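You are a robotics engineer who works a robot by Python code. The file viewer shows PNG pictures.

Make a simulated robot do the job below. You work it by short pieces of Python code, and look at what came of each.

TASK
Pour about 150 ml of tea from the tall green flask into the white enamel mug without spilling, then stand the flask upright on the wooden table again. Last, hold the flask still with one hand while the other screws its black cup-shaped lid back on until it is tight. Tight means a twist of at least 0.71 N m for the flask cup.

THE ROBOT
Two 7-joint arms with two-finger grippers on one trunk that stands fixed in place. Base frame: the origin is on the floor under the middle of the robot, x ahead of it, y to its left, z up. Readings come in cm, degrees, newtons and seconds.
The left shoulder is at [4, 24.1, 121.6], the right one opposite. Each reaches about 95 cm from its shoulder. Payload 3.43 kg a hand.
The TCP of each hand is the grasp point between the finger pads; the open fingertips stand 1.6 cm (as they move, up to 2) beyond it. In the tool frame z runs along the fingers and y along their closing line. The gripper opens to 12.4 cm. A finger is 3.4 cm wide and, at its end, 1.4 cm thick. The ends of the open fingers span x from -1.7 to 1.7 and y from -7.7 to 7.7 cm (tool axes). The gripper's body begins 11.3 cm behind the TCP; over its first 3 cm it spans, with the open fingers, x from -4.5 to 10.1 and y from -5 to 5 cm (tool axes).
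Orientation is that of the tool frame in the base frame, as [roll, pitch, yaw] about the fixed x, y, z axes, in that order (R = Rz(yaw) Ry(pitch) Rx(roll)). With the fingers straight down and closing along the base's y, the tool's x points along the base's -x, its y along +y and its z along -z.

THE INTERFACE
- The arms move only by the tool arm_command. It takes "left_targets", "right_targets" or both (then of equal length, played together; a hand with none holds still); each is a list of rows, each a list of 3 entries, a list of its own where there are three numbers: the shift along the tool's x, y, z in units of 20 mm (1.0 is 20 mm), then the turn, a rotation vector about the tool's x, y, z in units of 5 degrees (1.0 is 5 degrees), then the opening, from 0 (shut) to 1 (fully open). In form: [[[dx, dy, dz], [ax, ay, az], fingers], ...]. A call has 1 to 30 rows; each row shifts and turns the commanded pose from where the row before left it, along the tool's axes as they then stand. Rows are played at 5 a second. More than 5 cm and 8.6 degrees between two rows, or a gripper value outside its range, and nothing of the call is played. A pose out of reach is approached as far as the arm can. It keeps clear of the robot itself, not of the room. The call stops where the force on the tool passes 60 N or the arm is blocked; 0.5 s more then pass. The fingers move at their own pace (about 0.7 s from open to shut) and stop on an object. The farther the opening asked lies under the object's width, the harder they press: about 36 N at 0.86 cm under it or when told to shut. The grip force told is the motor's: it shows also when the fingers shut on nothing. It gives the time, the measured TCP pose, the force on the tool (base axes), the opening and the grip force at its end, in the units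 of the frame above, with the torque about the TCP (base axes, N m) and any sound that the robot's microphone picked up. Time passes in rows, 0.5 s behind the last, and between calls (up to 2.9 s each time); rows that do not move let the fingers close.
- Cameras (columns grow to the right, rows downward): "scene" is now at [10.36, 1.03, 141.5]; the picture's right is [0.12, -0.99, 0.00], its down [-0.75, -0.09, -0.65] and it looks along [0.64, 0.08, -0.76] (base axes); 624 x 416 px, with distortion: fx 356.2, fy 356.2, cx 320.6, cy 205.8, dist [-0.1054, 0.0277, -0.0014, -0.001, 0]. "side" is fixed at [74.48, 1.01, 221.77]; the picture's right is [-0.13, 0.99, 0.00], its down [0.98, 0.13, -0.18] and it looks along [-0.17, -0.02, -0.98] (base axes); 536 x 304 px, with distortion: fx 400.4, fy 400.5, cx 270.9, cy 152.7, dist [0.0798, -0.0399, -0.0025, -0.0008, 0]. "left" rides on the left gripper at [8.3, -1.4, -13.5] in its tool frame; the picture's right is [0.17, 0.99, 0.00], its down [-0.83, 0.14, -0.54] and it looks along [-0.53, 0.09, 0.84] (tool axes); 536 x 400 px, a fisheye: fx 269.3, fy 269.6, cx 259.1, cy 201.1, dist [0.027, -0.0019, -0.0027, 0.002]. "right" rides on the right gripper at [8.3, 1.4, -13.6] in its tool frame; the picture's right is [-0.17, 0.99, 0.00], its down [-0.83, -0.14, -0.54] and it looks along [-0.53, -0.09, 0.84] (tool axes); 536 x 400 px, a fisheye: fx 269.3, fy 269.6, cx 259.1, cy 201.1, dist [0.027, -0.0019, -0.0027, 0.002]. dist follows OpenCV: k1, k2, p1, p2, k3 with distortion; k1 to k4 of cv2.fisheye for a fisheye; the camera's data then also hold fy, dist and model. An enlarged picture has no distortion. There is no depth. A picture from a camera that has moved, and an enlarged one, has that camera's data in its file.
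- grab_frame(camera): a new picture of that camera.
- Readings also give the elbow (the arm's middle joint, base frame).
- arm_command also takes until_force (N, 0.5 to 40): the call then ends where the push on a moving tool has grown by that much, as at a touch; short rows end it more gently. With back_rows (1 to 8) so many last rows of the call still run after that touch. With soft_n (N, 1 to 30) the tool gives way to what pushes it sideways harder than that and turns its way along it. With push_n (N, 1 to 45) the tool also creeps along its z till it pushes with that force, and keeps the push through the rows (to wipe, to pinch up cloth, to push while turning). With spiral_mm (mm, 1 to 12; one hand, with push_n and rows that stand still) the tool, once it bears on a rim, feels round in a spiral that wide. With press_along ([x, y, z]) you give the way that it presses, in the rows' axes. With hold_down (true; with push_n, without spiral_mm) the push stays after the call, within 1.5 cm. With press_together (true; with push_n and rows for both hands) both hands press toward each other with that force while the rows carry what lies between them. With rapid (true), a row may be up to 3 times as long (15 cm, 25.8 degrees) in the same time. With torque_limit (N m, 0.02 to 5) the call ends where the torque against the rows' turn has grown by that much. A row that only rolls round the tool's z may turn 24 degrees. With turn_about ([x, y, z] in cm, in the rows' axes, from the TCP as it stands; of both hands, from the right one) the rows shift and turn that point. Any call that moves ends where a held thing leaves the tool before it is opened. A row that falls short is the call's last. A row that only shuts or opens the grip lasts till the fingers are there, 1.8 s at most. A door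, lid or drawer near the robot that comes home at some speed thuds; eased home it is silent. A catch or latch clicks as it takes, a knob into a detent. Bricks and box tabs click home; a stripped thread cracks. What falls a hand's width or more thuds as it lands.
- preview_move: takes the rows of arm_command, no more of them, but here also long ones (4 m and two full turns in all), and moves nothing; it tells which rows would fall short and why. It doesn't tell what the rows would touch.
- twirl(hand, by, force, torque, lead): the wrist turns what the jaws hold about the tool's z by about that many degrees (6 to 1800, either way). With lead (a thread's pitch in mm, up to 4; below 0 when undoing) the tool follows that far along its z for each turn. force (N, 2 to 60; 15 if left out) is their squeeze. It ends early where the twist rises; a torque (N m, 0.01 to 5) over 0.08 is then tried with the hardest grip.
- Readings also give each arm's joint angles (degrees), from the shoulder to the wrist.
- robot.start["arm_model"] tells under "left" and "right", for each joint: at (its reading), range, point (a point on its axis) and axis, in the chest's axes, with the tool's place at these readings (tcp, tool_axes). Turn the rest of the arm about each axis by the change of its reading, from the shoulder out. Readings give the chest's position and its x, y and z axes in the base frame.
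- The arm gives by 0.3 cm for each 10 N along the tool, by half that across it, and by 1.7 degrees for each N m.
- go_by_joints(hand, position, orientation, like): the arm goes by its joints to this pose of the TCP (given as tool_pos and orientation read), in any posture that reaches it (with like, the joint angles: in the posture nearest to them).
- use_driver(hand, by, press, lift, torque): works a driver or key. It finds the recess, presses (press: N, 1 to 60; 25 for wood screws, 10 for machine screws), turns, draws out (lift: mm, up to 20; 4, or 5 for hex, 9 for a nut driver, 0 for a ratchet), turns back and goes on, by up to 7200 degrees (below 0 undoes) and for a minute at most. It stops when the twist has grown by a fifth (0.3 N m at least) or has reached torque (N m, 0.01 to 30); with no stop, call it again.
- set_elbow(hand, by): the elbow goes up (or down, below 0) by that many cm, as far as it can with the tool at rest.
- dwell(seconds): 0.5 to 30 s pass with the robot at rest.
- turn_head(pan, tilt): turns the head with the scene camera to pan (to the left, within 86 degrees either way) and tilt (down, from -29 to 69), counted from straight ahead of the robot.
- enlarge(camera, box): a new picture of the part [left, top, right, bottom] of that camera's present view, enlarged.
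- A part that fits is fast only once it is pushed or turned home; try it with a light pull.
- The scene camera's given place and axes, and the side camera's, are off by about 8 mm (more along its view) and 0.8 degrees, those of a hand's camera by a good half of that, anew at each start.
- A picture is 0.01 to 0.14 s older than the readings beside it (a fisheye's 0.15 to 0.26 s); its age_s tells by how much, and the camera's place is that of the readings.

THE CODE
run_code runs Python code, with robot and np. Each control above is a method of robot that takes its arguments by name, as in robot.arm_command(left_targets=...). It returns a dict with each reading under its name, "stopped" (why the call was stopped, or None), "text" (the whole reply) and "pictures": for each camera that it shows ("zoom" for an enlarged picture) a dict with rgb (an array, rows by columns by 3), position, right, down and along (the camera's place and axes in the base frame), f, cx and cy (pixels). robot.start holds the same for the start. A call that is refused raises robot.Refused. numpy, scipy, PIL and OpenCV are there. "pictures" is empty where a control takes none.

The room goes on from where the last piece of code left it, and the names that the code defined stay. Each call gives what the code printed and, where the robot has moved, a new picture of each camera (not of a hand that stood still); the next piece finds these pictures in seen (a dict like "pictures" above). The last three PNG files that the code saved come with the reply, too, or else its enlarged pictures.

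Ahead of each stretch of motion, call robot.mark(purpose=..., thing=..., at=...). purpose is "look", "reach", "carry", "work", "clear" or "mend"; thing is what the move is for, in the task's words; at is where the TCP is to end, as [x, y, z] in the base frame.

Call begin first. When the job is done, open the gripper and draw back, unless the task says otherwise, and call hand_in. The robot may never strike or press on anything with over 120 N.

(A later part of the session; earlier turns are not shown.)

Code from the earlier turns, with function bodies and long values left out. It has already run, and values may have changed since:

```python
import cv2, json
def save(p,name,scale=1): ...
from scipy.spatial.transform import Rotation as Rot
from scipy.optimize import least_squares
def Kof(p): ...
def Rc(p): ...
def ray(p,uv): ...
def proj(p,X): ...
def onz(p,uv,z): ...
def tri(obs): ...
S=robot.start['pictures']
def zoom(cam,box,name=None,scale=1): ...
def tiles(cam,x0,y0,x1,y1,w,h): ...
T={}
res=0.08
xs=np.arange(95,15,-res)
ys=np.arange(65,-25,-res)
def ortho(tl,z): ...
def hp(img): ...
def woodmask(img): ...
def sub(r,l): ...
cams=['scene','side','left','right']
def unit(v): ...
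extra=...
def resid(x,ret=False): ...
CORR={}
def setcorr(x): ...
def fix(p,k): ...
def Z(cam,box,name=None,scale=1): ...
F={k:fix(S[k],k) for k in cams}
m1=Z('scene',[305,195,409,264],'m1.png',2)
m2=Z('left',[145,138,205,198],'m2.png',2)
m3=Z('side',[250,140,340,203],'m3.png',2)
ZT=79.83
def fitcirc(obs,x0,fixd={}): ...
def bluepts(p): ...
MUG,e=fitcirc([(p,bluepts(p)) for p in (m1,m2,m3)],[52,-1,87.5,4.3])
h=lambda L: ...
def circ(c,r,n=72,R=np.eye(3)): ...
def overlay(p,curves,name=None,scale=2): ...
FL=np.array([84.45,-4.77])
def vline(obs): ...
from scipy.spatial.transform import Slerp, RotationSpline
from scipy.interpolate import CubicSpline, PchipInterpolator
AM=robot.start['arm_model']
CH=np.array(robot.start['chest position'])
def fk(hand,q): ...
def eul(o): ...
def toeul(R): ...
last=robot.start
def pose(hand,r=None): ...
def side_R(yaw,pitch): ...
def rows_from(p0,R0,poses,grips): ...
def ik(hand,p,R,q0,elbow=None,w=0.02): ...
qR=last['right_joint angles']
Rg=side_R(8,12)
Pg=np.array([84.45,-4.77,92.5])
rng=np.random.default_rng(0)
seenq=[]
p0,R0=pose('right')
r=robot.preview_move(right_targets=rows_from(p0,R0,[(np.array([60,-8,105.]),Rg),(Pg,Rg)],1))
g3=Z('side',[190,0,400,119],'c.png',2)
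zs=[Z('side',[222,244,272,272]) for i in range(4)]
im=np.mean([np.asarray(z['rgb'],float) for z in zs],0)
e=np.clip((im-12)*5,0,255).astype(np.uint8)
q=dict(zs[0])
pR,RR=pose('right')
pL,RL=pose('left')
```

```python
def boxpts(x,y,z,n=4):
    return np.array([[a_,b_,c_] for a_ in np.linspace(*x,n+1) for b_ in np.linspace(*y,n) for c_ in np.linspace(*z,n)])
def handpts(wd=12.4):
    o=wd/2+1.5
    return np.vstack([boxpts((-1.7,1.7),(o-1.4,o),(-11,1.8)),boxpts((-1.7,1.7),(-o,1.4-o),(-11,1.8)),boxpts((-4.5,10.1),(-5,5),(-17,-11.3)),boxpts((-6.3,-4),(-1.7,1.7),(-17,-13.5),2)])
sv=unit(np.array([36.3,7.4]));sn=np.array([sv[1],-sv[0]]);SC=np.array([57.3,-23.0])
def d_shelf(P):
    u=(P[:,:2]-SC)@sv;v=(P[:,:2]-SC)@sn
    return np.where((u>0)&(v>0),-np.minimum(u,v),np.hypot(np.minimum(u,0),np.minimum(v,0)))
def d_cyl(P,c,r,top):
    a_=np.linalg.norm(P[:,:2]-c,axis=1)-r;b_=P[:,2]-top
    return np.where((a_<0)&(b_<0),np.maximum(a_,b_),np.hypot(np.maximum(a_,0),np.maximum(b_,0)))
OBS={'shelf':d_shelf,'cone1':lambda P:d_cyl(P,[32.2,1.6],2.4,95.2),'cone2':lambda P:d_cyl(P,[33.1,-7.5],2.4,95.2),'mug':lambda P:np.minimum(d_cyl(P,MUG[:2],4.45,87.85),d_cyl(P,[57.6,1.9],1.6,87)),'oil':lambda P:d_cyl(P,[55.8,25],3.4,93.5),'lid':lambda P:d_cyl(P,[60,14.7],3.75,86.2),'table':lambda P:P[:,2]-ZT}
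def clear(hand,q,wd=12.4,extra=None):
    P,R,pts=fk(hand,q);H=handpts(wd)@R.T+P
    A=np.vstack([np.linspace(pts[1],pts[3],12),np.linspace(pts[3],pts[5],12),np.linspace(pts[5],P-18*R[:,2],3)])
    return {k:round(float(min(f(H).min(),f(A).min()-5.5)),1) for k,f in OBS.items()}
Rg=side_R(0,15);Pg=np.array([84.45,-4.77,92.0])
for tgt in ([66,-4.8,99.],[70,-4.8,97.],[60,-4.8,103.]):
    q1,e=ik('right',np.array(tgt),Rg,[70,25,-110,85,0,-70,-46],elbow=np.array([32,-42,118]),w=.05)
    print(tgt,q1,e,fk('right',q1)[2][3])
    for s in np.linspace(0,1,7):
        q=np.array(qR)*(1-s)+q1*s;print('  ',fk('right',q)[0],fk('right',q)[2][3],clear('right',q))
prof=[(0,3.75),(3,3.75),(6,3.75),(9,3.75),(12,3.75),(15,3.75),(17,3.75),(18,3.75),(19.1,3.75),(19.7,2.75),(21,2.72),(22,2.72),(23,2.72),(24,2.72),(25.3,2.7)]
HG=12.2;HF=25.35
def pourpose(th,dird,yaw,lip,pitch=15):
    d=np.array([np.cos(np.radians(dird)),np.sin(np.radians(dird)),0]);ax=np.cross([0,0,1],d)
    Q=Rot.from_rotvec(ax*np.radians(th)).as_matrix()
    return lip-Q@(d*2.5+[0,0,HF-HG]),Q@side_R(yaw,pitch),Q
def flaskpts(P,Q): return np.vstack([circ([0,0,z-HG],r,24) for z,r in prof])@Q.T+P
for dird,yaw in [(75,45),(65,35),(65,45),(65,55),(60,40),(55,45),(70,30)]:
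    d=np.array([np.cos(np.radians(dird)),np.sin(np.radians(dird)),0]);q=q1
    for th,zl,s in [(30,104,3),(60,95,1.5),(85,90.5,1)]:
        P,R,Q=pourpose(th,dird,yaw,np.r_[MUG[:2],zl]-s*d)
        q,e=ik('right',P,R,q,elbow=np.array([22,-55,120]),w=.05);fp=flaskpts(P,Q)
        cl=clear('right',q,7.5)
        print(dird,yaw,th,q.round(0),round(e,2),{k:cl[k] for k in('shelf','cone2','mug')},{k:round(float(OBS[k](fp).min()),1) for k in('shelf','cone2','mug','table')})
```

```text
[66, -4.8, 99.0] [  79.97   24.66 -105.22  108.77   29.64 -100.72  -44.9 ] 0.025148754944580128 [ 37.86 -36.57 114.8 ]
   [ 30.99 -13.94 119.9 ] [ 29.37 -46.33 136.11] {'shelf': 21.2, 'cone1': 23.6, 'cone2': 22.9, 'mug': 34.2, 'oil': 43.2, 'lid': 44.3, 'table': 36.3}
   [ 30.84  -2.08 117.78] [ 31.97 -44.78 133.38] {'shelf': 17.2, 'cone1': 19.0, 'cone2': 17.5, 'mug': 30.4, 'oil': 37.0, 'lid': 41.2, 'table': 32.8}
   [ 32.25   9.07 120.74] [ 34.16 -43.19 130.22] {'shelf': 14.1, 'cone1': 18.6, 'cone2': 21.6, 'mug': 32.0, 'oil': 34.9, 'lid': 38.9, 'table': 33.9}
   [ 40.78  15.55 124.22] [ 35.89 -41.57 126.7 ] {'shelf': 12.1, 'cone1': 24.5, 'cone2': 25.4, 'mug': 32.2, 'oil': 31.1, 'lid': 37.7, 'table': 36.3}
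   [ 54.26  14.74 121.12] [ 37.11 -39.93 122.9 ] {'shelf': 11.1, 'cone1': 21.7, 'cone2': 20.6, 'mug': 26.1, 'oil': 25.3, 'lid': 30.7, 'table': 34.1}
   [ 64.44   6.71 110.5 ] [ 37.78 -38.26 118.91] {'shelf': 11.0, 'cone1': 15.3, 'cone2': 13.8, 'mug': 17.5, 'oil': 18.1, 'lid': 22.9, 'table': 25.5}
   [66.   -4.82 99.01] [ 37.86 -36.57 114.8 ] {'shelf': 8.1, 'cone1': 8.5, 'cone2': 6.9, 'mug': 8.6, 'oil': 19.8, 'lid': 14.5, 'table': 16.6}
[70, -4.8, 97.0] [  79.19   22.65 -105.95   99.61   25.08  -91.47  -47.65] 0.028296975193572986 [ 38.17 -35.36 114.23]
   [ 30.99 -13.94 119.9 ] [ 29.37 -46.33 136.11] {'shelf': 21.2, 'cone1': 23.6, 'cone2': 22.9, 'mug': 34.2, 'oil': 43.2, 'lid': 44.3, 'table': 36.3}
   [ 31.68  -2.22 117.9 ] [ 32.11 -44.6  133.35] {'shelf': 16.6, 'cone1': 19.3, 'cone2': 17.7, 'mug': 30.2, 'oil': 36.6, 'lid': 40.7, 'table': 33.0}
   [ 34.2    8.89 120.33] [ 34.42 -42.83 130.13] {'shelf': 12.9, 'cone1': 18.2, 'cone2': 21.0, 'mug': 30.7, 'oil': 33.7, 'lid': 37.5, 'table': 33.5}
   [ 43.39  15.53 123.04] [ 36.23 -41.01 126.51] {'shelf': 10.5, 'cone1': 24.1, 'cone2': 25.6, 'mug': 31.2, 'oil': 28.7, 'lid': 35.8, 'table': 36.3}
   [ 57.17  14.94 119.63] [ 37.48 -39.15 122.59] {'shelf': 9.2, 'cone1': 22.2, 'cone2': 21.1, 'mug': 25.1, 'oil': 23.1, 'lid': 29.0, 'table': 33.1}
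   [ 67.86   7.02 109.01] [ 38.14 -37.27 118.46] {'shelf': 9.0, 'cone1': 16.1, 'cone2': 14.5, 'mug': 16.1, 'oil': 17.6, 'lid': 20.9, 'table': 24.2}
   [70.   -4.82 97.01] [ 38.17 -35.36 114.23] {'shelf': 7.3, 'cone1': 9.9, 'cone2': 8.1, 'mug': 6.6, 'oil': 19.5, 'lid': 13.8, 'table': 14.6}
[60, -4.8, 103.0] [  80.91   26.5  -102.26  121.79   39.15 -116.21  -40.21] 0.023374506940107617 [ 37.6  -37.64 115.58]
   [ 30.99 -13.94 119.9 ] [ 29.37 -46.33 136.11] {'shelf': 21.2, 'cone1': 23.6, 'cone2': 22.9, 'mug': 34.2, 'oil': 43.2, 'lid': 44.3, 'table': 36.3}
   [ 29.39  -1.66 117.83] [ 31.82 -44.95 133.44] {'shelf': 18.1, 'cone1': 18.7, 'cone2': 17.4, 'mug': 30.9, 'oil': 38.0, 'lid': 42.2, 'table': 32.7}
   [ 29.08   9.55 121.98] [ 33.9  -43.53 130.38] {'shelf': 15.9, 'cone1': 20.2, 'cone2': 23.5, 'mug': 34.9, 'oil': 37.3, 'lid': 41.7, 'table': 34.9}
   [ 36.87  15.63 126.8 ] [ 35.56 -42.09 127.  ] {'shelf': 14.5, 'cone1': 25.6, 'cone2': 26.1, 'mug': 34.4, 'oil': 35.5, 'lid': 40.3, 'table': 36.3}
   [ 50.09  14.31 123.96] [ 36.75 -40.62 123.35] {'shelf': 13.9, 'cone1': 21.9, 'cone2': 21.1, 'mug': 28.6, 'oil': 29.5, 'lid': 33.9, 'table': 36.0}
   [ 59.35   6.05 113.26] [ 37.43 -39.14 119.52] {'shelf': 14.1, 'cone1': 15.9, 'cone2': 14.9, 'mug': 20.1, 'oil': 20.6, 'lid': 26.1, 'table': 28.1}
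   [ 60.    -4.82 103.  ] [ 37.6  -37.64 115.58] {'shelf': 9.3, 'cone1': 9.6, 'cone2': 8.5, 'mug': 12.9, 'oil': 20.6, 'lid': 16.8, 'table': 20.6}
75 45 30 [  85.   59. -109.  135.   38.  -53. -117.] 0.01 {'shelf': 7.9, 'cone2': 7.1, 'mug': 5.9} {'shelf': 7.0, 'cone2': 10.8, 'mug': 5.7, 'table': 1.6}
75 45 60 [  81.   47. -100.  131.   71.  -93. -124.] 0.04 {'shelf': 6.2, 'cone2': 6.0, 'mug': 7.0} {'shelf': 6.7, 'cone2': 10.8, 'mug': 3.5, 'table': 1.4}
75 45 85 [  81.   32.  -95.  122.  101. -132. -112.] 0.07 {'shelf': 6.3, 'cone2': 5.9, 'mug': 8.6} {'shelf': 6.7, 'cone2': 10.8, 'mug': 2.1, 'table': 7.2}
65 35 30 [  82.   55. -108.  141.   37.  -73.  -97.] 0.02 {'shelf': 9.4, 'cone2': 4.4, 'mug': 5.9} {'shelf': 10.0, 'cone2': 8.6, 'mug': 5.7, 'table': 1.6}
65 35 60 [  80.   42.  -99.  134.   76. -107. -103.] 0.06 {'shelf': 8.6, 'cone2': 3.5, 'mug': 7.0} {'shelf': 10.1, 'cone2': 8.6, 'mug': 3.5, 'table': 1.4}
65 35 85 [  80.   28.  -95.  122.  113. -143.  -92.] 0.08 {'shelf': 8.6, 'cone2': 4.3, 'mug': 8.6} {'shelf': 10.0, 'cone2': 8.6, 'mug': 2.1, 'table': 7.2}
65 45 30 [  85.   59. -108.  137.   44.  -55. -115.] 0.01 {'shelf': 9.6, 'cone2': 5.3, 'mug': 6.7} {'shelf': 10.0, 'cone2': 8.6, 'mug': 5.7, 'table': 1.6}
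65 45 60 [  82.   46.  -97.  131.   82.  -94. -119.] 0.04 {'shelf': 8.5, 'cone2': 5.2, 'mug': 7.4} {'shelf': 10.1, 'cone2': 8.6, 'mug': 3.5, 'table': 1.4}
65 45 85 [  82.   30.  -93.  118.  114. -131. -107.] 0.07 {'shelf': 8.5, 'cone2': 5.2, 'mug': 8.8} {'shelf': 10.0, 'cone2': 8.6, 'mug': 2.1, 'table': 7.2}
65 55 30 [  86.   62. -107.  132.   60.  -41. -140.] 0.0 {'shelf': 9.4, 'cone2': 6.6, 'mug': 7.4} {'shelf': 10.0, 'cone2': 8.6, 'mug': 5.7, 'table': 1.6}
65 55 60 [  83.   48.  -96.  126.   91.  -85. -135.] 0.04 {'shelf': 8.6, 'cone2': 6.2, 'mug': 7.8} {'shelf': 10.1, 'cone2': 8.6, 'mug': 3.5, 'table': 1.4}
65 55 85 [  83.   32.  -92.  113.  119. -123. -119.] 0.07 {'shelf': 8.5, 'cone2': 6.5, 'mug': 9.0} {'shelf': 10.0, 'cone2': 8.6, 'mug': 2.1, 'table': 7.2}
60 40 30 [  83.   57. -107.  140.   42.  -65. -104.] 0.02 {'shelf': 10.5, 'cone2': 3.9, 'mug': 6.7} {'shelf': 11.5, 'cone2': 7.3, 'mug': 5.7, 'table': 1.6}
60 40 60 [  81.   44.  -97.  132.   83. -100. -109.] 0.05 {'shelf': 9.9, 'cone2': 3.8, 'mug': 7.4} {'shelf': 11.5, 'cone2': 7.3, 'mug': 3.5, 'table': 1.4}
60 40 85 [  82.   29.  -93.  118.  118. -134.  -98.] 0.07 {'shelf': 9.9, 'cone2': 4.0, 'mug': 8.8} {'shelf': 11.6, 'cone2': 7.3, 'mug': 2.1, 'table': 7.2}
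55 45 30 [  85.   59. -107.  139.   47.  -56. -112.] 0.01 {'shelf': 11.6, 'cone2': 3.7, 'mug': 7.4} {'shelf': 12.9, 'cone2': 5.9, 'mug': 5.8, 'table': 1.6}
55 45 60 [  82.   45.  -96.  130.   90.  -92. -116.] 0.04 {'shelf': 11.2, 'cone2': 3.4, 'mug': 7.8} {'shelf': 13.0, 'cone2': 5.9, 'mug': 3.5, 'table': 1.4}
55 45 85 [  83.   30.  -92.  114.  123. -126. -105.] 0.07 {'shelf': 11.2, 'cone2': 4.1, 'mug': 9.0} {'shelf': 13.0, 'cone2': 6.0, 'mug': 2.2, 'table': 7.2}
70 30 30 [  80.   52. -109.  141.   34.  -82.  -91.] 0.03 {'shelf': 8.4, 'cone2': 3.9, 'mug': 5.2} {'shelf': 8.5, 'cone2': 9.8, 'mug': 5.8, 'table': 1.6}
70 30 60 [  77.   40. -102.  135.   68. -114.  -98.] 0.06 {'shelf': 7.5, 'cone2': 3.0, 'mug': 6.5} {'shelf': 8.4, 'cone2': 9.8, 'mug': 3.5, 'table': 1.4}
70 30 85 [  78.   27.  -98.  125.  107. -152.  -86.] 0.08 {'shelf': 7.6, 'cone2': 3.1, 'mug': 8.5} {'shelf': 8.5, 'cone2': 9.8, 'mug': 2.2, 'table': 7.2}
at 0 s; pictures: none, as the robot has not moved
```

```python
from scipy.spatial import cKDTree
qL=last['left_joint angles']
def bodypts(hand,q,wd=12.4):
    P,R,pts=fk(hand,q);H=handpts(wd)@R.T+P
    A=np.vstack([np.linspace(pts[1],pts[3],12),np.linspace(pts[3],pts[5],12),np.linspace(pts[5],P-18*R[:,2],3)])
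    return np.vstack([H,A]),np.r_[np.zeros(len(H)),np.full(len(A),5.5)]
from scipy.spatial.distance import cdist
def selfclear(qr,ql,wr=12.4,wl=12.4):
    A,ra=bodypts('right',qr,wr);B,rb=bodypts('left',ql,wl);return (cdist(A,B)-ra[:,None]-rb[None]).min()
for tgt,yaw,pit in [([58,-7,108],35,20),([58,-7,108],25,20),([55,-8,110],35,20),([55,-8,110],25,15),([62,-6,106],30,15),([52,-9,112],30,15)]:
    tgt=np.array(tgt,float)
    q1,e=ik('right',tgt,side_R(yaw,pit),[80,40,-105,120,10,-60,-80],elbow=np.array([28,-52,122]),w=.05)
    qs=np.linspace(qR,q1,15);Ps=np.array([fk('right',q)[0] for q in qs]);u=unit(tgt-p0)
    dev=np.linalg.norm(np.cross(Ps-p0,u),axis=1).max();cl=[clear('right',q) for q in qs]
    print(tgt,yaw,q1.round(0),fk('right',q1)[2][3].round(0),'dev',dev.round(1),'self',round(min(selfclear(q,qL) for q in qs),1),{k:min(c_[k] for c_ in cl) for k in('shelf','cone2')})
```

```text
[ 58.  -7. 108.] 35 [  92.   53. -102.  129.   27.  -48.  -86.] [ 29. -51. 122.] dev 20.6 self 0.1 {'shelf': 5.0, 'cone2': 15.7}
[ 58.  -7. 108.] 25 [  90.   48. -101.  132.   31.  -69.  -74.] [ 31. -49. 121.] dev 23.4 self 0.2 {'shelf': 6.5, 'cone2': 14.6}
[ 55.  -8. 110.] 35 [  93.   57. -100.  135.   32.  -52.  -88.] [ 27. -53. 122.] dev 20.6 self 0.2 {'shelf': 5.9, 'cone2': 16.2}
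[ 55.  -8. 110.] 25 [  91.   51. -103.  139.   25.  -73.  -68.] [ 29. -51. 122.] dev 22.5 self 0.6 {'shelf': 7.0, 'cone2': 14.1}
[ 62.  -6. 106.] 30 [  90.   47. -106.  123.   13.  -53.  -72.] [ 31. -49. 121.] dev 20.9 self 1.6 {'shelf': 4.9, 'cone2': 14.2}
[ 52.  -9. 112.] 30 [  94.   58. -101.  144.   26.  -65.  -75.] [ 26. -54. 122.] dev 20.9 self 0.1 {'shelf': 7.1, 'cone2': 15.7}
at 0 s; pictures: none, as the robot has not moved
```

```python
def down_R(xdir):
    a_=np.radians(xdir);x=np.array([np.cos(a_),np.sin(a_),0]);z=np.array([0,0,-1.]);return np.c_[x,np.cross(z,x),z]
def ease(n,k=0.2):
    t=(np.arange(n)+.5)/n; v=np.minimum(1,np.minimum(t,1-t)/k) if k>0 else np.ones(n); return np.cumsum(v)/v.sum()
def resample(poses,n,k=0.15,wr=0.45):
    P=np.array([p for p,_ in poses]);Rs=Rot.from_matrix([R for _,R in poses])
    ds=np.hypot(np.linalg.norm(np.diff(P,axis=0),axis=1),wr*np.degrees((Rs[:-1].inv()*Rs[1:]).magnitude()))+1e-9
    s=np.r_[0,np.cumsum(ds)];s/=s[-1];u=np.clip(ease(n,k),0,1)
    Q=Slerp(s,Rs)(u).as_matrix();return [(np.array([np.interp(x,s,P[:,i]) for i in range(3)]),Q[j]) for j,x in enumerate(u)]
def spline(keys,m=120):
    P=np.array([p for p,_ in keys],float);Rs=Rot.from_matrix([R for _,R in keys])
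    ds=np.hypot(np.linalg.norm(np.diff(P,axis=0),axis=1),.2*np.degrees((Rs[:-1].inv()*Rs[1:]).magnitude()))+1e-6
    s=np.r_[0,np.cumsum(ds)];u=np.linspace(0,s[-1],m)
    return list(zip(PchipInterpolator(s,P)(u),Slerp(s,Rs)(np.clip(u,0,s[-1])).as_matrix()))
def rowmax(rows): return round(max(np.linalg.norm(r[0])*2 for r in rows),2),round(max(np.linalg.norm(r[1])*5 for r in rows),2)
DIR,YAW=68,50
dv=np.array([np.cos(np.radians(DIR)),np.sin(np.radians(DIR)),0])
tail=[(Pg,Rg),(Pg+[-10,0,6],Rg),(np.array([55,-9,104.]),side_R(40,15))]+[pourpose(th,DIR,YAW,np.r_[MUG[:2],zl]-s*dv)[:2] for th,zl,s in [(30,106,3),(60,95,1.5),(88,90.5,1)]]
Ppre=Pg-13*Rg[:,2]
qpre,e=ik('right',Ppre,Rg,[79,22,-106,99,25,-91,-47],elbow=np.array([32,-42,122]),w=.05)
paths={}
for name,(tgt,elb) in {'a':([57,-1,113],[22,-54,126]),'b':([57,-1,113],[22,-54,115]),'c':([55,0,113],[22,-52,134]),'d':([57,0,110],[22,-52,108])}.items():
    def f(x):
        q=np.r_[x,-36,0,-90];P,R,pts=fk('right',q);return np.r_[P-tgt,(pts[3]-elb)*.05]
    qm=np.r_[least_squares(f,[95,50,-95,120]).x,-36,0,-90]
    cs=CubicSpline([0,.56,1],np.array([qR,qm,qpre]),bc_type='natural');qs=cs(np.linspace(0,1,80))
    ps=[fk('right',q)[:2] for q in qs];ps[0]=(p0,R0);ps[-1]=(Ppre,Rg)
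    ps=resample(ps,30,.1);paths[name]=(ps,qs)
    cl=[clear('right',q) for q in qs[::4]]
    print(name,qm.round(0),rowmax(rows_from(p0,R0,ps,1)),{k:min(c_[k] for c_ in cl) for k in('shelf','cone2')},max(p[1] for p,_ in ps))
    sub_=[ps[i] for i in range(30) if i not in (0,2,4,24,26,28)]
    print('   ',robot.preview_move(right_targets=rows_from(p0,R0,sub_+tail,1))['text'])
```

```text
a [  99.   51. -107.  116.  -36.    0.  -90.] (np.float64(2.38), np.float64(7.51)) {'shelf': 3.3, 'cone2': 9.8} -0.2367208428250602
    every row is in reach
b [ 71.  52. -81. 116. -36.   0. -90.] (np.float64(2.63), np.float64(8.17)) {'shelf': 4.3, 'cone2': 8.9} 0.5570003177248083
    every row is in reach
c [ 117.   45. -123.  118.  -36.    0.  -90.] (np.float64(2.6), np.float64(7.37)) {'shelf': 4.4, 'cone2': 10.1} 0.16481483823001813
    every row is in reach
d [ 55.  48. -69. 114. -36.   0. -90.] (np.float64(2.77), np.float64(8.71)) {'shelf': 5.9, 'cone2': 7.4} 2.0249674112397362
    every row is in reach
at 0 s; pictures: scene, side
```

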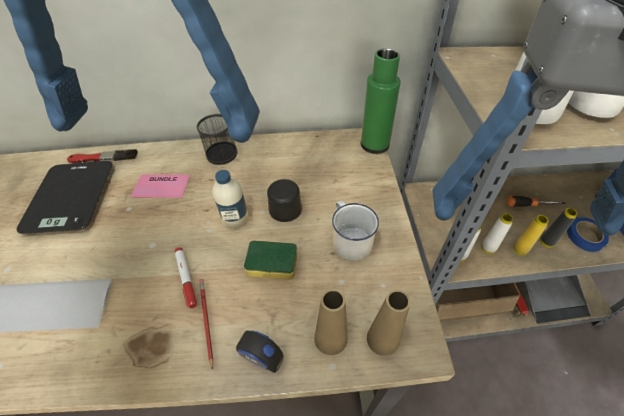

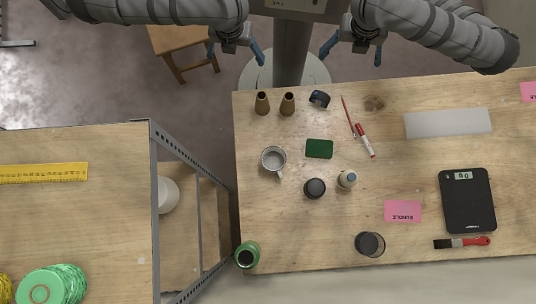

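```python
Ppre=np.array([65,-4.0,101.5]);Rpre=side_R(2,15)
qpre,e=ik('right',Ppre,Rpre,[79,22,-106,99,25,-91,-47],elbow=np.array([32,-42,122]),w=.05)
tgt,elb=[52,2,114],[20,-54,122]
def f(x):
    q=np.r_[x,-36,0,-90];P,R,pts=fk('right',q);return np.r_[P-tgt,(pts[3]-elb)*.05]
qm=np.r_[least_squares(f,[95,50,-95,120]).x,-36,0,-90]
cs=CubicSpline([0,.55,1],np.array([qR,qm,qpre]),bc_type='natural');qs=cs(np.linspace(0,1,80))
ps=[fk('right',q)[:2] for q in qs];ps[0]=(p0,R0);ps[-1]=(Ppre,Rpre)
psR=resample(ps,30,.1)
PW=np.array([56,27,110.])
u=ease(30,.03)
curve=PchipInterpolator([0,.35,1],np.array([pL,[39,25,123],PW]))
psL=[(curve(s),down_R(180+245*x)) for x,s in zip(u,ease(30,.15))]
rowsR=rows_from(p0,R0,psR,1);rowsL=rows_from(pL,RL,psL,1);print(rowmax(rowsR),rowmax(rowsL),qm)
ql=qL
for i in range(1,30,2):
    j=np.argmin([np.linalg.norm(p-psR[i][0])+30*Rot.from_matrix(R.T@psR[i][1]).magnitude() for p,R in ps])
    ql,e=ik('left',*psL[i],ql,elbow=np.array([30,48,130]),w=.05)
    cl=clear('right',qs[j]);print(i,psR[i][0].round(0),round(selfclear(qs[j],ql),1),cl['shelf'],cl['cone2'],ql.round(0))
print(robot.preview_move(right_targets=rowsR,left_targets=rowsL)['text'])
sub_=[psR[i] for i in range(30) if i not in (0,2,4,24,26,28)]
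print('   ',robot.preview_move(right_targets=rows_from(p0,R0,sub_+tail,1))['text'])
# what would the left camera see from there
def handcam(hand,P,R):
    P0,R0_=pose(hand,robot.start);q=dict(F[hand]);M=R@R0_.T
    q['position']=P+M@(F[hand]['position']-P0)
    for n in('right','down','along'): q[n]=M@F[hand][n]
    return q
print(proj(handcam('left',*psL[-1]),[[52.4,-.9,87.6],[52,-2,91],[52,-2,97],[60,14.7,86]]))
```

```text
(np.float64(2.3), np.float64(7.58)) (np.float64(1.74), np.float64(8.42)) [ 88.69  51.54 -96.9  120.95 -36.     0.   -90.  ]
1 [ 32. -13. 119.] 13.9 20.2 22.2 [ 111.   38.  -57.  119. -121.  162. -142.]
3 [ 33. -10. 116.] 13.8 17.1 18.2 [ 111.   41.  -59.  119. -124.  164. -132.]
5 [ 34.  -6. 115.] 14.8 14.1 14.0 [ 111.   46.  -62.  118. -127.  164. -123.]
7 [ 36.  -3. 114.] 15.9 12.1 12.2 [ 111.   50.  -65.  117. -130.  164. -112.]
9 [ 39.  -0. 114.] 16.8 10.3 11.9 [ 109.   52.  -67.  115. -134.  164. -100.]
11 [ 42.   1. 114.] 17.0 9.4 13.4 [ 107.   52.  -67.  113. -138.  164.  -87.]
13 [ 45.   2. 114.] 17.0 8.8 15.2 [ 104.   51.  -67.  111. -141.  164.  -73.]
15 [ 49.   2. 114.] 16.7 8.5 16.2 [ 102.   51.  -67.  108. -143.  162.  -57.]
17 [ 53.   2. 114.] 14.1 8.0 16.4 [ 103.   51.  -71.  106. -137.  153.  -36.]
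19 [ 57.   1. 113.] 13.0 7.7 16.1 [ 104.   51.  -77.  103. -132.  145.  -16.]
21 [ 61.   0. 111.] 13.5 8.2 15.1 [ 106.   50.  -82.  101. -128.  137.    3.]
23 [ 64.  -1. 108.] 15.0 8.8 12.9 [ 107.   49.  -88.   97. -124.  130.   21.]
25 [ 65.  -2. 105.] 16.3 9.1 10.9 [ 108.   47.  -92.   94. -120.  124.   39.]
27 [ 65.  -4. 102.] 17.8 9.4 9.1 [ 108.   46.  -96.   92. -118.  120.   57.]
29 [ 65.  -4. 102.] 19.1 9.1 8.6 [ 108.   46.  -97.   91. -117.  119.   70.]
every row is in reach
    every row is in reach
[[279.31 257.79]
 [279.45 275.51]
 [281.22 302.4 ]
 [303.4  171.89]]
at 0 s; pictures: scene, side
```

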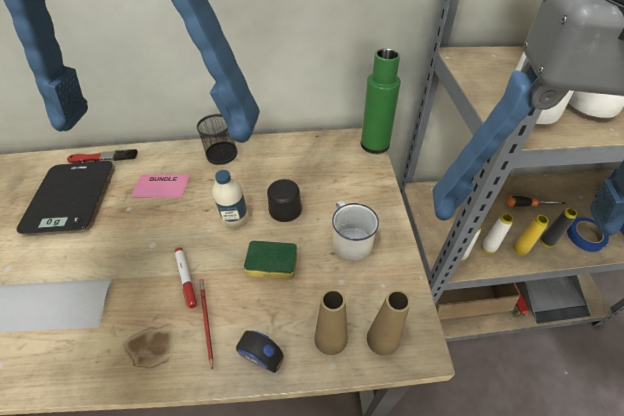

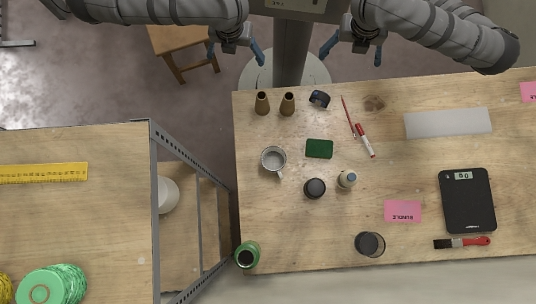

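```python
curve=PchipInterpolator([0,.35,1],np.array([pL,[37,23.5,119],PW]))
psL=[(curve(s),down_R(180+245*x)) for x,s in zip(u,ease(30,.15))]
rowsL=rows_from(pL,RL,psL,1)
pv=robot.preview_move(right_targets=rowsR,left_targets=rowsL)['text'];print(pv)
assert 'every row' in pv
CMD={}
robot.mark(purpose='reach',thing='tall green flask',at=Pg.tolist())
last=robot.arm_command(right_targets=rowsR,left_targets=rowsL);print(last['text'])
CMD['right']=psR[-1];CMD['left']=psL[-1]
print(toeul(Rpre),clear('right',last['right_joint angles']))
r_pre=last
```

```text
every row is in reach
time_s: 7.2
left_tool_pos: [56.15, 27.08, 110.08]
left_orientation: [-179.9, 0.3, 65.3]
left_wrist_force: [-0.7, 0.5, 0.4]
left_torque: [0.01, -0.02, 0.02]
left_width: 12.4
left_gripper_force: 0.0
left_joint angles: [94.7, 45.0, -76.2, 90.0, -137.7, 136.5, 59.9]
left_elbow: [31.58, 47.84, 124.55]
right_tool_pos: [65.06, -3.98, 101.21]
right_orientation: [-179.8, -75.0, 1.8]
right_wrist_force: [0.4, -0.2, -0.5]
right_torque: [0.03, 0.0, -0.01]
right_width: 12.39
right_gripper_force: 0.0
right_joint angles: [79.9, 25.6, -101.6, 112.1, 30.9, -101.4, -48.5]
right_elbow: [37.57, -37.35, 114.98]
left joints allow a turn about the tool's z of: [240.0, -130.0]
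right joints allow a turn about the tool's z of: [250.0, -160.0]
chest position: [-0.01, 0.11, 121.63]
chest axes: [[1.0, 0.0, 0.0], [0.0, 1.0, 0.0], [0.0, 0.0, 1.0]]
head pan, tilt: [7.1, 49.5]
[180. -75.   2.] {'shelf': 9.3, 'cone1': 9.8, 'cone2': 8.6, 'mug': 11.0, 'oil': 19.8, 'lid': 15.7, 'table': 19.0}
at 7 s; pictures: scene, right, left, side
```

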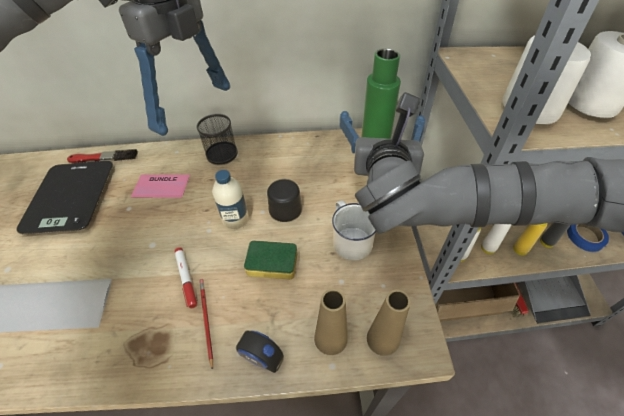

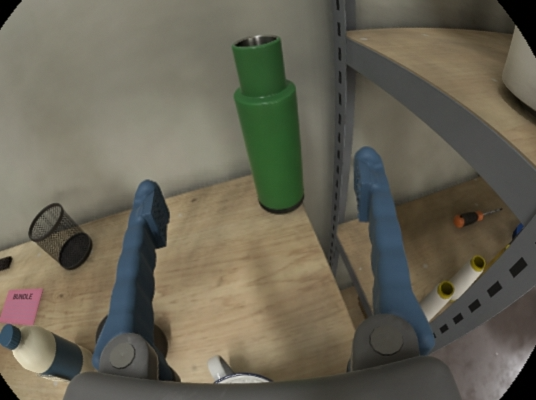

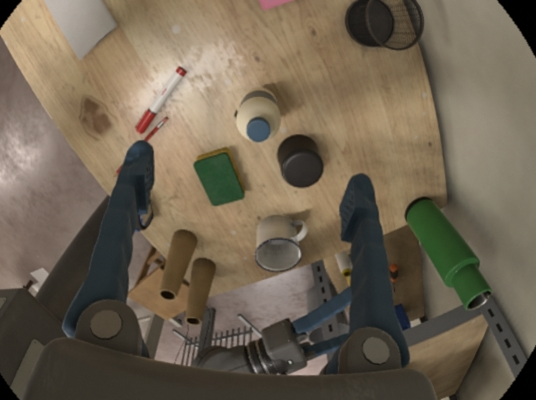

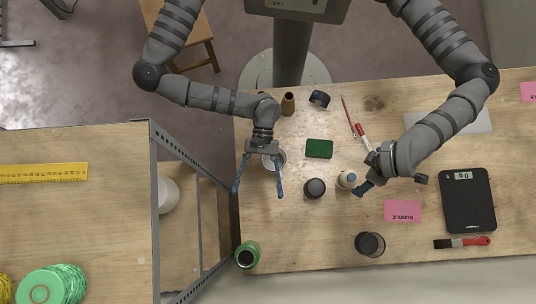

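```python
V={k:S[k] for k in cams};V['left2']=seen['left'];V['right2']=seen['right']
T['left2']=tiles('left',60,0,450,300,150,150)
T['right2']=tiles('right',0,170,350,380,130,130)
def fixraw_dir(p,k,X):
    # nominal ray direction of the pixel where corrected camera sees X
    q=fix(p,k);return Rc(p).T@(Rc(q)@(X-q['position']))
def maketracks(names,z):
    O={k:ortho([fix(p,k.rstrip('0123456789')) for p in T[k]],z) for k in names}
    Hh={k:hp(v) for k,v in O.items()};mk=woodmask(O['scene']);out=[];w=28;sr=22
    for i in range(w+sr,len(xs)-w-sr,36):
        for j in range(w+sr,len(ys)-w-sr,36):
            if mk[i-w-6:i+w+6,j-w-6:j+w+6].mean()<0.98: continue
            tp=Hh['scene'][i-w:i+w,j-w:j+w]; tr={'scene':(i,j)}
            for k in names[1:]:
                r=cv2.matchTemplate(np.clip(Hh[k][i-w-sr:i+w+sr,j-w-sr:j+w+sr],-.1,.1),tp,cv2.TM_CCOEFF_NORMED)
                _,m,_,l=cv2.minMaxLoc(r);s=sub(r,l)
                if m>0.72 and s: tr[k]=(i+s[1]-sr,j+s[0]-sr)
            if len(tr)>2: out.append({k:unit(fixraw_dir(V[k],k.rstrip('0123456789'),np.array([95-v[0]*res,65-v[1]*res,z]))) for k,v in tr.items()})
    return out
names=cams+['left2','right2']
trk=maketracks(names,ZT);print({k:sum(k in t for t in trk) for k in names})
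def resid2(x,ret=False):
    C={}
    for n_,k in enumerate(names):
        i=cams.index(k.rstrip('0123456789'));R0_=Rc(V[k]);dt=R0_.T@x[6*i:6*i+3];dr=R0_.T@x[6*i+3:6*i+6]
        if n_>=2: e=x[25+6*(n_-2):31+6*(n_-2)];dt=dt+e[:3];dr=dr+e[3:]
        C[k]=(V[k]['position']+dt,Rot.from_rotvec(np.radians(dr)).as_matrix())
    zt=x[24];sc=(np.mean([C[k][0][2] for k in names])-zt)/(np.mean([V[k]['position'][2] for k in names])-80)
    P=np.stack([C[k][0]+(D[k]@C[k][1].T)*((zt-C[k][0][2])/(D[k]@C[k][1].T)[:,2])[:,None] for k in names],1)[...,:2]
    e=np.nan_to_num(P-np.nanmean(P,1,keepdims=True))/sc;r=list(e.ravel()/0.08);Xs=[]
    for ex in extra:
        A=np.zeros((3,3));bb=np.zeros(3)
        for k,d in ex.items():
            d=C[k][1]@d;M=np.eye(3)-np.outer(d,d);A+=M;bb+=M@C[k][0]
        X=np.linalg.solve(A,bb);Xs.append(X)
        for k,d in ex.items(): r+=list(np.cross(X-C[k][0],C[k][1]@d)/0.05/sc)
    for i in range(4):
        s=1 if i<2 else .55;r+=list(x[6*i:6*i+3]/(np.array([.5,.5,.9])*s))+list(x[6*i+3:6*i+6]/(0.5*s))
    r+=list((x[25:].reshape(-1,6)/[.1,.1,.1,.12,.12,.12]).ravel())
    if ret: return C,Xs,np.abs(e).max((1,2))
    return np.array(r)
def runBA():
    global trk,D
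    x=np.r_[np.zeros(24),80,np.zeros(6*(len(names)-2))]
    for th in (.5,.2,.1,1):
        D={k:np.array([t.get(k,[np.nan]*3) for t in trk]) for k in names}
        s=least_squares(resid2,x);x=s.x;C,Xs,te=resid2(x,True);trk=[t for t,e in zip(trk,te) if e<th]
    print(len(trk),x[:24].reshape(4,6),x[24],x[25:].reshape(-1,6),Xs,np.median(te),np.sqrt(np.diag(np.linalg.inv(s.jac.T@s.jac)))[:25],sep='\n')
    return x,C,Xs
x2,C2,Xs2=runBA()
```

```text
{'scene': 197, 'side': 176, 'left': 164, 'right': 154, 'left2': 97, 'right2': 63}
182
[[ 0.3  -0.19  0.12 -0.37 -0.08  0.27]
 [-0.05 -0.85 -0.39 -0.23  0.2  -0.16]
 [ 0.56  0.49  0.02 -0.31 -0.35  0.12]
 [ 0.2   0.15 -0.11  0.2   0.03 -0.17]]
80.24219435658445
[[ 0.04  0.03 -0.03 -0.08 -0.09  0.2 ]
 [-0.04  0.02  0.01  0.1   0.01  0.06]
 [ 0.05 -0.03  0.06 -0.   -0.05 -0.26]
 [-0.02 -0.   -0.06  0.06 -0.02  0.1 ]]
[array([ 84.39,  -4.49, 105.52])]
0.02552387417910424
[0.1  0.1  0.19 0.04 0.08 0.09 0.21 0.26 0.35 0.09 0.08 0.11 0.1  0.12 0.17 0.09 0.1  0.12 0.08 0.08 0.18 0.09 0.09 0.12 0.19]
at 7 s; pictures: 093_zoom.png, 094_zoom.png, 095_zoom.png
```

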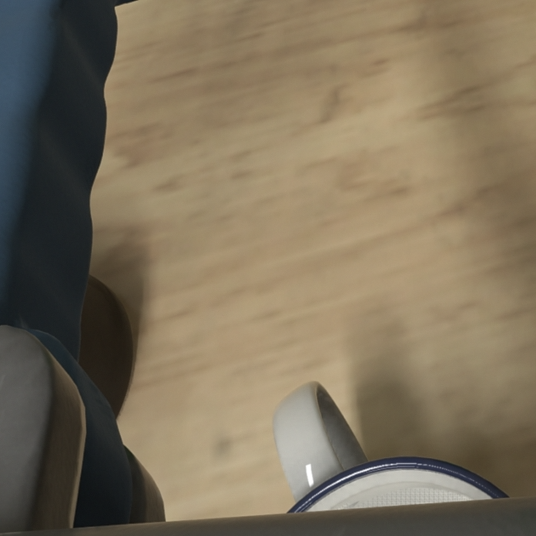

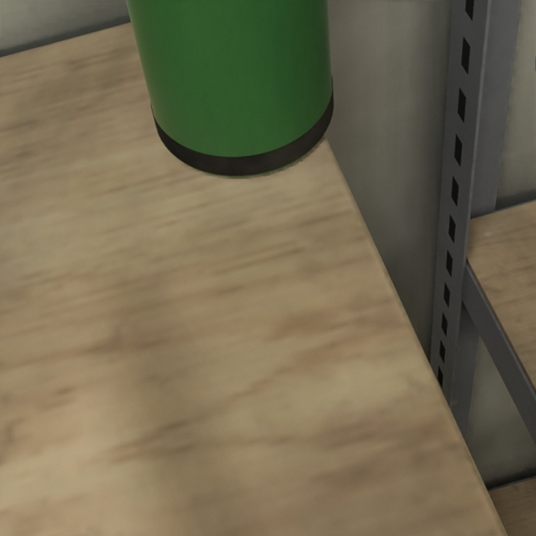

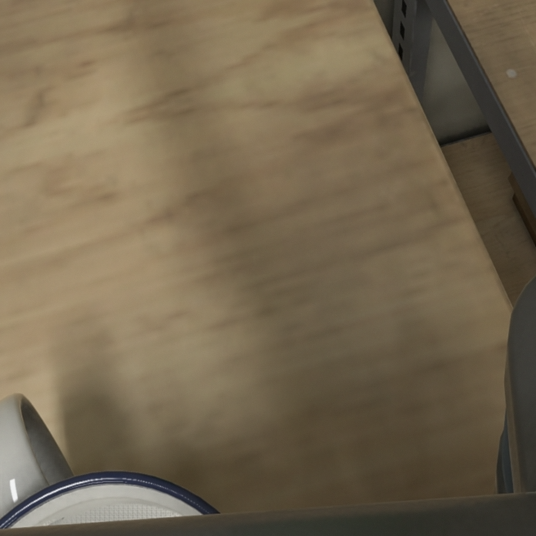

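```python
for i,k in enumerate(cams): CORR[k]=(x2[6*i:6*i+3],np.radians(x2[6*i+3:6*i+6]))
ZT=x2[24]
def fixv(p,v):
    p=p.get('raw',p);q=dict(p);q['position']=C2[v][0]
    for n in('right','down','along'): q[n]=C2[v][1]@V[v][n]
    q['raw']=p;return q
def ZV(v,box,name=None,scale=1): return fixv(zoom(v.rstrip('0123456789'),box,name,scale),v)
F={k:fix(S[k],k) for k in cams}
m1,m2,m3=fixv(m1,'scene'),fixv(m2,'left'),fixv(m3,'side')
m4=ZV('left2',[245,208,315,278])
def bluepts(p):
    im=np.asarray(p['rgb']).astype(int); m=(im[...,2]-im[...,0]>10)&(im[...,2]-im[...,1]>12)&(im[...,1]<70)
    v,u=np.nonzero(m); uv=np.c_[u,v].astype(float); P=onz(p,uv,88); d=np.linalg.norm(P[:,:2]-[52.3,-.7],axis=1)
    return uv[(d>3.7)&(d<4.8)][::3]
MUG,e=fitcirc([(p,bluepts(p)) for p in (m1,m2,m3,m4)],[52,-1,87.5,4.3]);print('rim',MUG,e)
print('floor',fitcirc([(m1,h([(420,440),(470,410),(540,397),(620,402),(700,434),(752,485)])),(m2,h([(408,425),(428,505),(480,578),(560,637),(640,661),(720,662),(778,646)]))],[52,-1,80.5,3.7],{0:MUG[0],1:MUG[1]}))
FL=Xs2[0][:2]
rz=Z('right',[175,25,365,215])
overlay(rz,[circ([*FL,ZT+z],r) for z,r in [(0.2,3.75),(1.3,3.75),(19.1,3.72),(19.7,2.72),(25.1,2.7),(25.35,2.25)]],'a.png')
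overlay(m4,[circ(MUG[:3],MUG[3]),circ([*MUG[:2],ZT+.3],3.87),circ([*MUG[:2],ZT+3.45],3.89)],'b.png')
OBS['mug']=lambda P:np.minimum(d_cyl(P,MUG[:2],4.45,MUG[2]+.2),d_cyl(P,[57.6,2.1],1.6,87.4))
Pg=np.array([*FL,92.3]);Rg=side_R(-2,15);HG=Pg[2]-ZT
Pg=Pg+np.array([0.1,0,0])
ps=resample(spline([CMD['right'],(Pg-9*Rg[:,2]+[0,0,1],Rg),(Pg,Rg)]),14,.3)
rows=rows_from(*CMD['right'],ps,1);print(rowmax(rows),robot.preview_move(right_targets=rows)['text'])
q=last['right_joint angles']
for p_,R_ in ps[3::2]:
    q,e=ik('right',p_,R_,q,elbow=np.array([45,-35,114]),w=.05);print(p_,clear('right',q))
```

```text
rim [52.32 -0.62 88.16  4.27] 0.0676184561153287
floor (array([52.32, -0.62, 80.62,  3.89]), np.float64(0.04780316295458532))
(np.float64(2.22), np.float64(0.72)) every row is in reach
[68.57 -4.04 99.32] {'shelf': 8.4, 'cone1': 10.1, 'cone2': 8.9, 'mug': 8.4, 'oil': 19.4, 'lid': 14.9, 'table': 16.5}
[72.43 -4.11 97.24] {'shelf': 7.5, 'cone1': 11.7, 'cone2': 10.1, 'mug': 6.4, 'oil': 19.2, 'lid': 13.8, 'table': 14.4}
[76.4  -4.2  95.36] {'shelf': 6.6, 'cone1': 14.3, 'cone2': 11.6, 'mug': 5.6, 'oil': 20.1, 'lid': 12.9, 'table': 12.5}
[80.5  -4.33 93.69] {'shelf': 5.7, 'cone1': 16.9, 'cone2': 13.0, 'mug': 6.0, 'oil': 20.5, 'lid': 12.6, 'table': 10.9}
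[83.48 -4.44 92.63] {'shelf': 4.9, 'cone1': 18.1, 'cone2': 13.6, 'mug': 5.7, 'oil': 20.6, 'lid': 12.9, 'table': 9.8}
[84.49 -4.49 92.3 ] {'shelf': 4.7, 'cone1': 18.3, 'cone2': 13.5, 'mug': 5.8, 'oil': 20.7, 'lid': 13.1, 'table': 9.5}
at 7 s; pictures: scene, side, a.png, b.png
```

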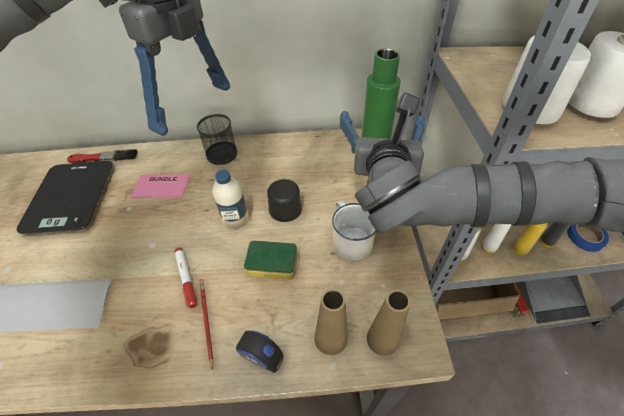

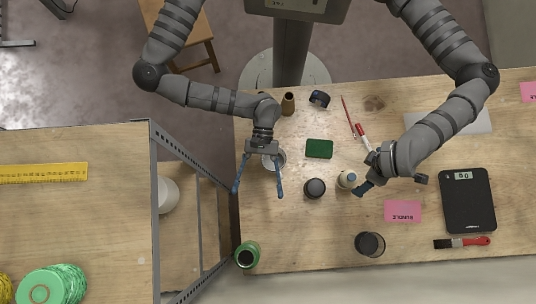

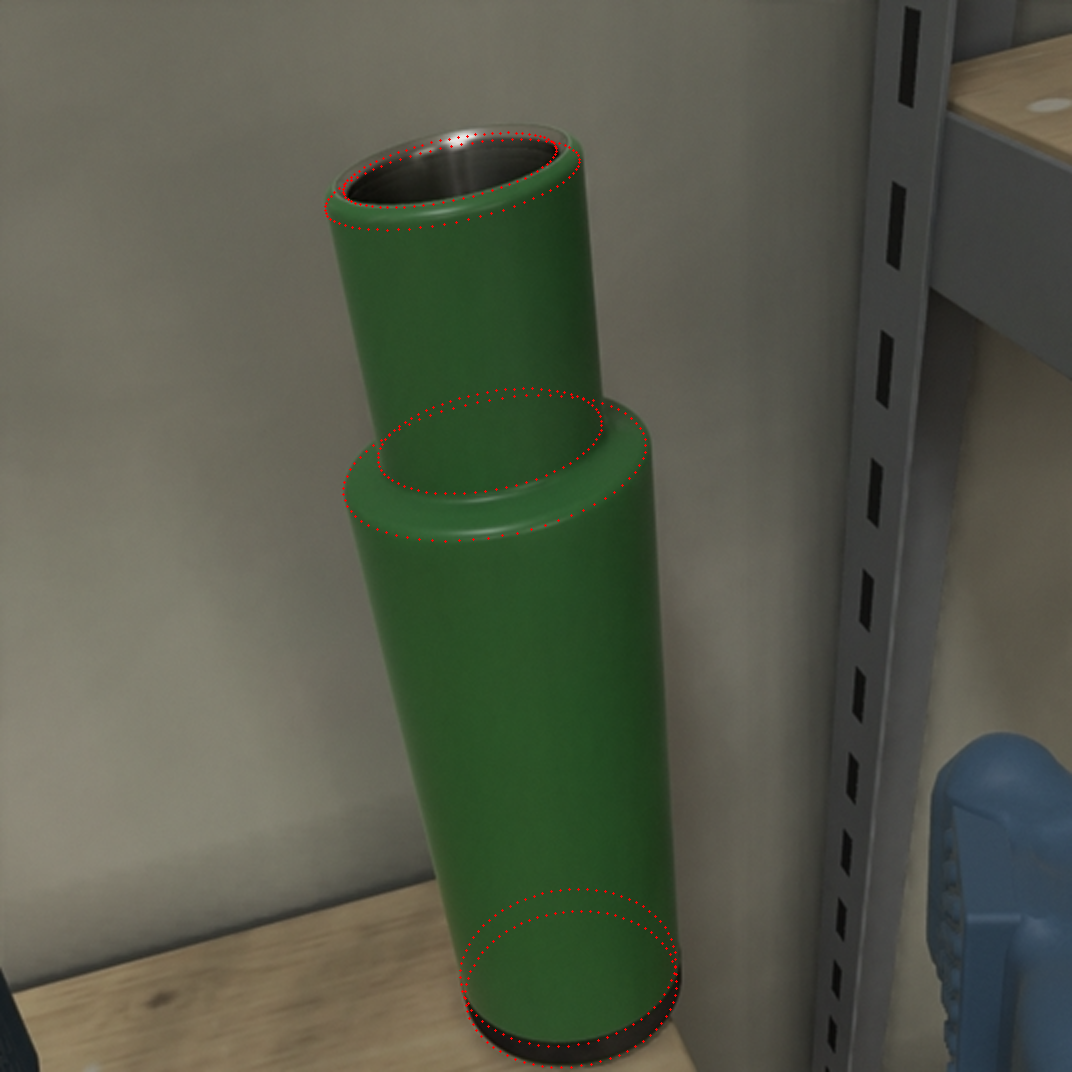

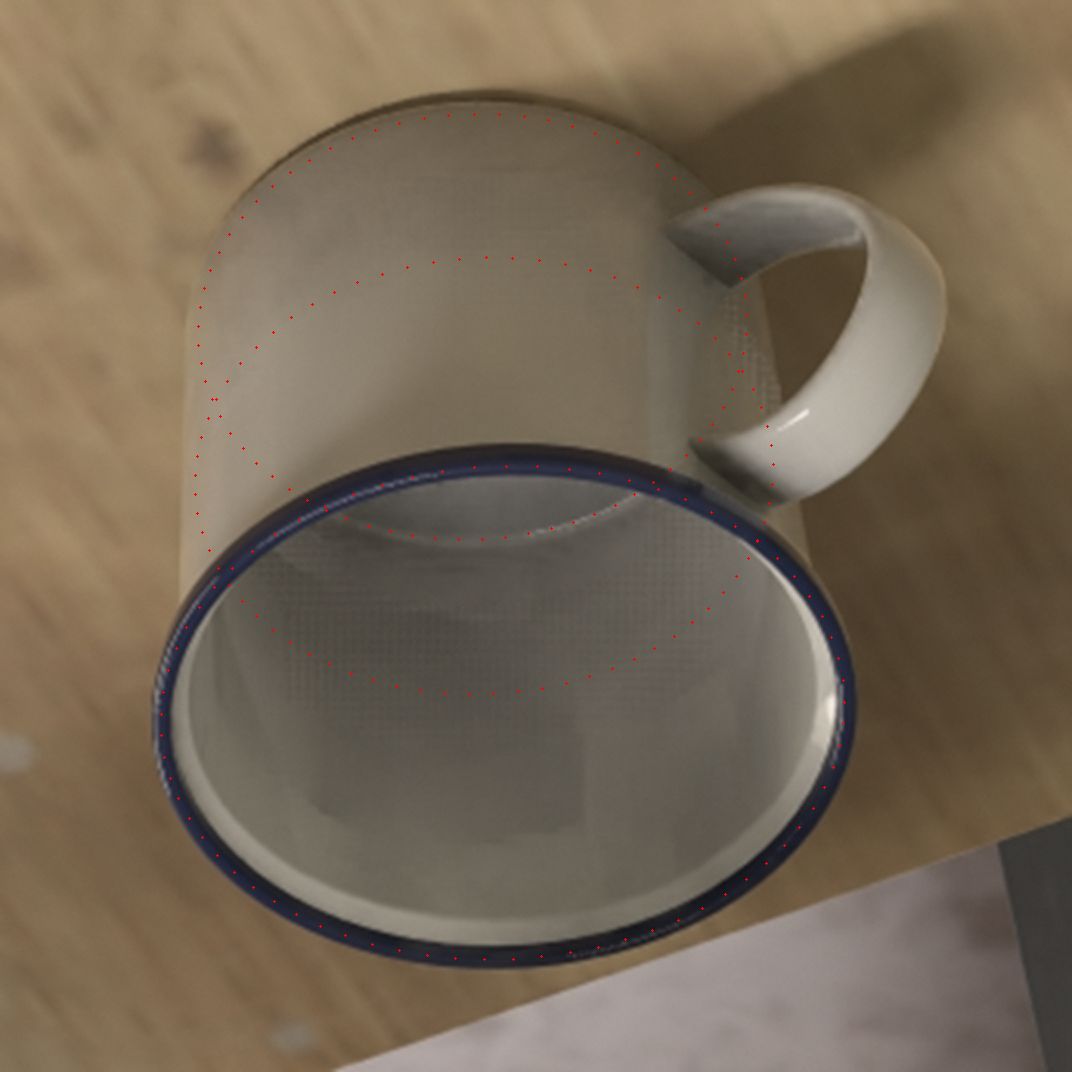

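```python
def show(r,hand):
    print('t',r['time_s'],'stopped',r['stopped'],{k[len(hand)+1:]:v for k,v in r.items() if k.startswith(hand)})
    for k in r:
        if not k.startswith(('left','right','chest','head','text','pictures','time_s','stopped')): print(k,r[k])
def go(hand,ps,grip,**kw):
    global last
    rows=rows_from(*CMD[hand],ps,grip)
    last=robot.arm_command(**{hand+'_targets':rows},**kw)
    CMD[hand]=ps[-1] if not last['stopped'] else pose(hand)
    show(last,hand);return last
robot.mark(purpose='reach',thing='tall green flask',at=Pg.tolist())
r_g=go('right',ps,np.linspace(1,.87,len(ps)))
print(clear('right',last['right_joint angles']))
FPROF=[(0.2,3.75),(1.3,3.75),(8,3.74),(12,3.74),(16,3.73),(19.1,3.72),(19.7,2.72),(25.1,2.7),(25.35,2.25)]
overlay(fix(last['pictures']['right'],'right'),[circ([*FL,ZT+z],r) for z,r in FPROF],'a.png')
```

```text
t 10.4 stopped None {'tool_pos': [84.58, -4.43, 92.17], 'orientation': [179.1, -74.8, -1.0], 'wrist_force': [-0.3, -0.8, 0.2], 'torque': [-0.01, 0.0, -0.02], 'width': 10.88, 'gripper_force': 0.1, 'joint angles': [76.9, 6.4, -109.2, 55.7, 16.5, -59.3, -55.2], 'elbow': [39.45, -25.07, 111.88], "joints allow a turn about the tool's z of": [280.0, -140.0]}
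{'shelf': 5.0, 'cone1': 18.2, 'cone2': 13.5, 'mug': 5.7, 'oil': 20.5, 'lid': 12.9, 'table': 9.4}
Traceback (most recent call last):
  File "code18", line 16, in <module>
    overlay(fix(last['pictures']['right'],'right'),[circ([*FL,ZT+z],r) for z,r in FPROF],'a.png')
                ~~~~~~~~~~~~~~~~^^^^^^^^^
KeyError: 'right'
at 10 s; pictures: scene, right, side
```

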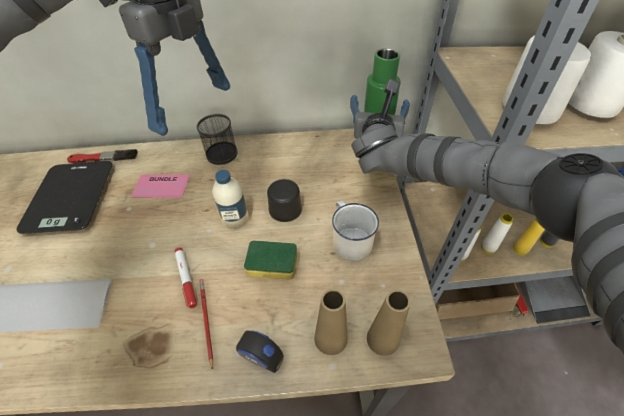

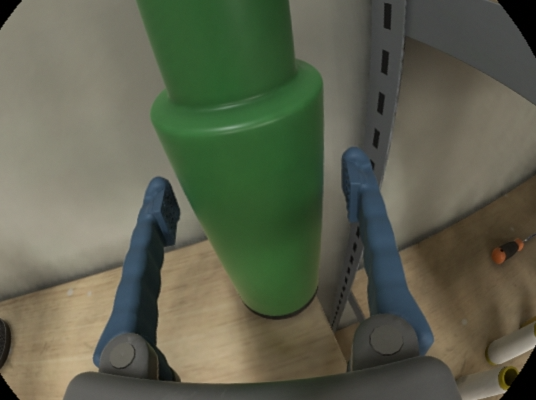

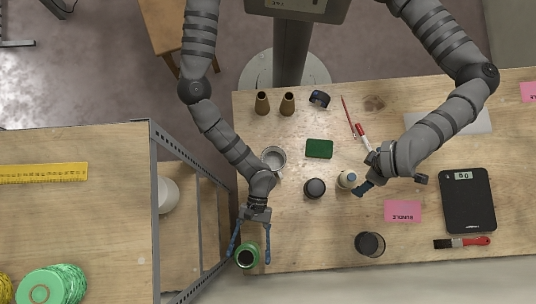

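```python
def G(cam): return fix(robot.grab_frame(camera=cam)['pictures'][cam],cam)
g_open=fix(seen['right'],'right')
P_,R_=pose('right')
pads=[np.array([[x_,s*5.44,z_] for x_ in np.linspace(-1.7,1.7,6) for z_ in (-1.7,1.7)])@R_.T+P_ for s in(-1,1)]
overlay(g_open,[circ([*FL,ZT+z],r) for z,r in FPROF]+pads,'a.png')
```

```text
at 10 s; pictures: a.png
```

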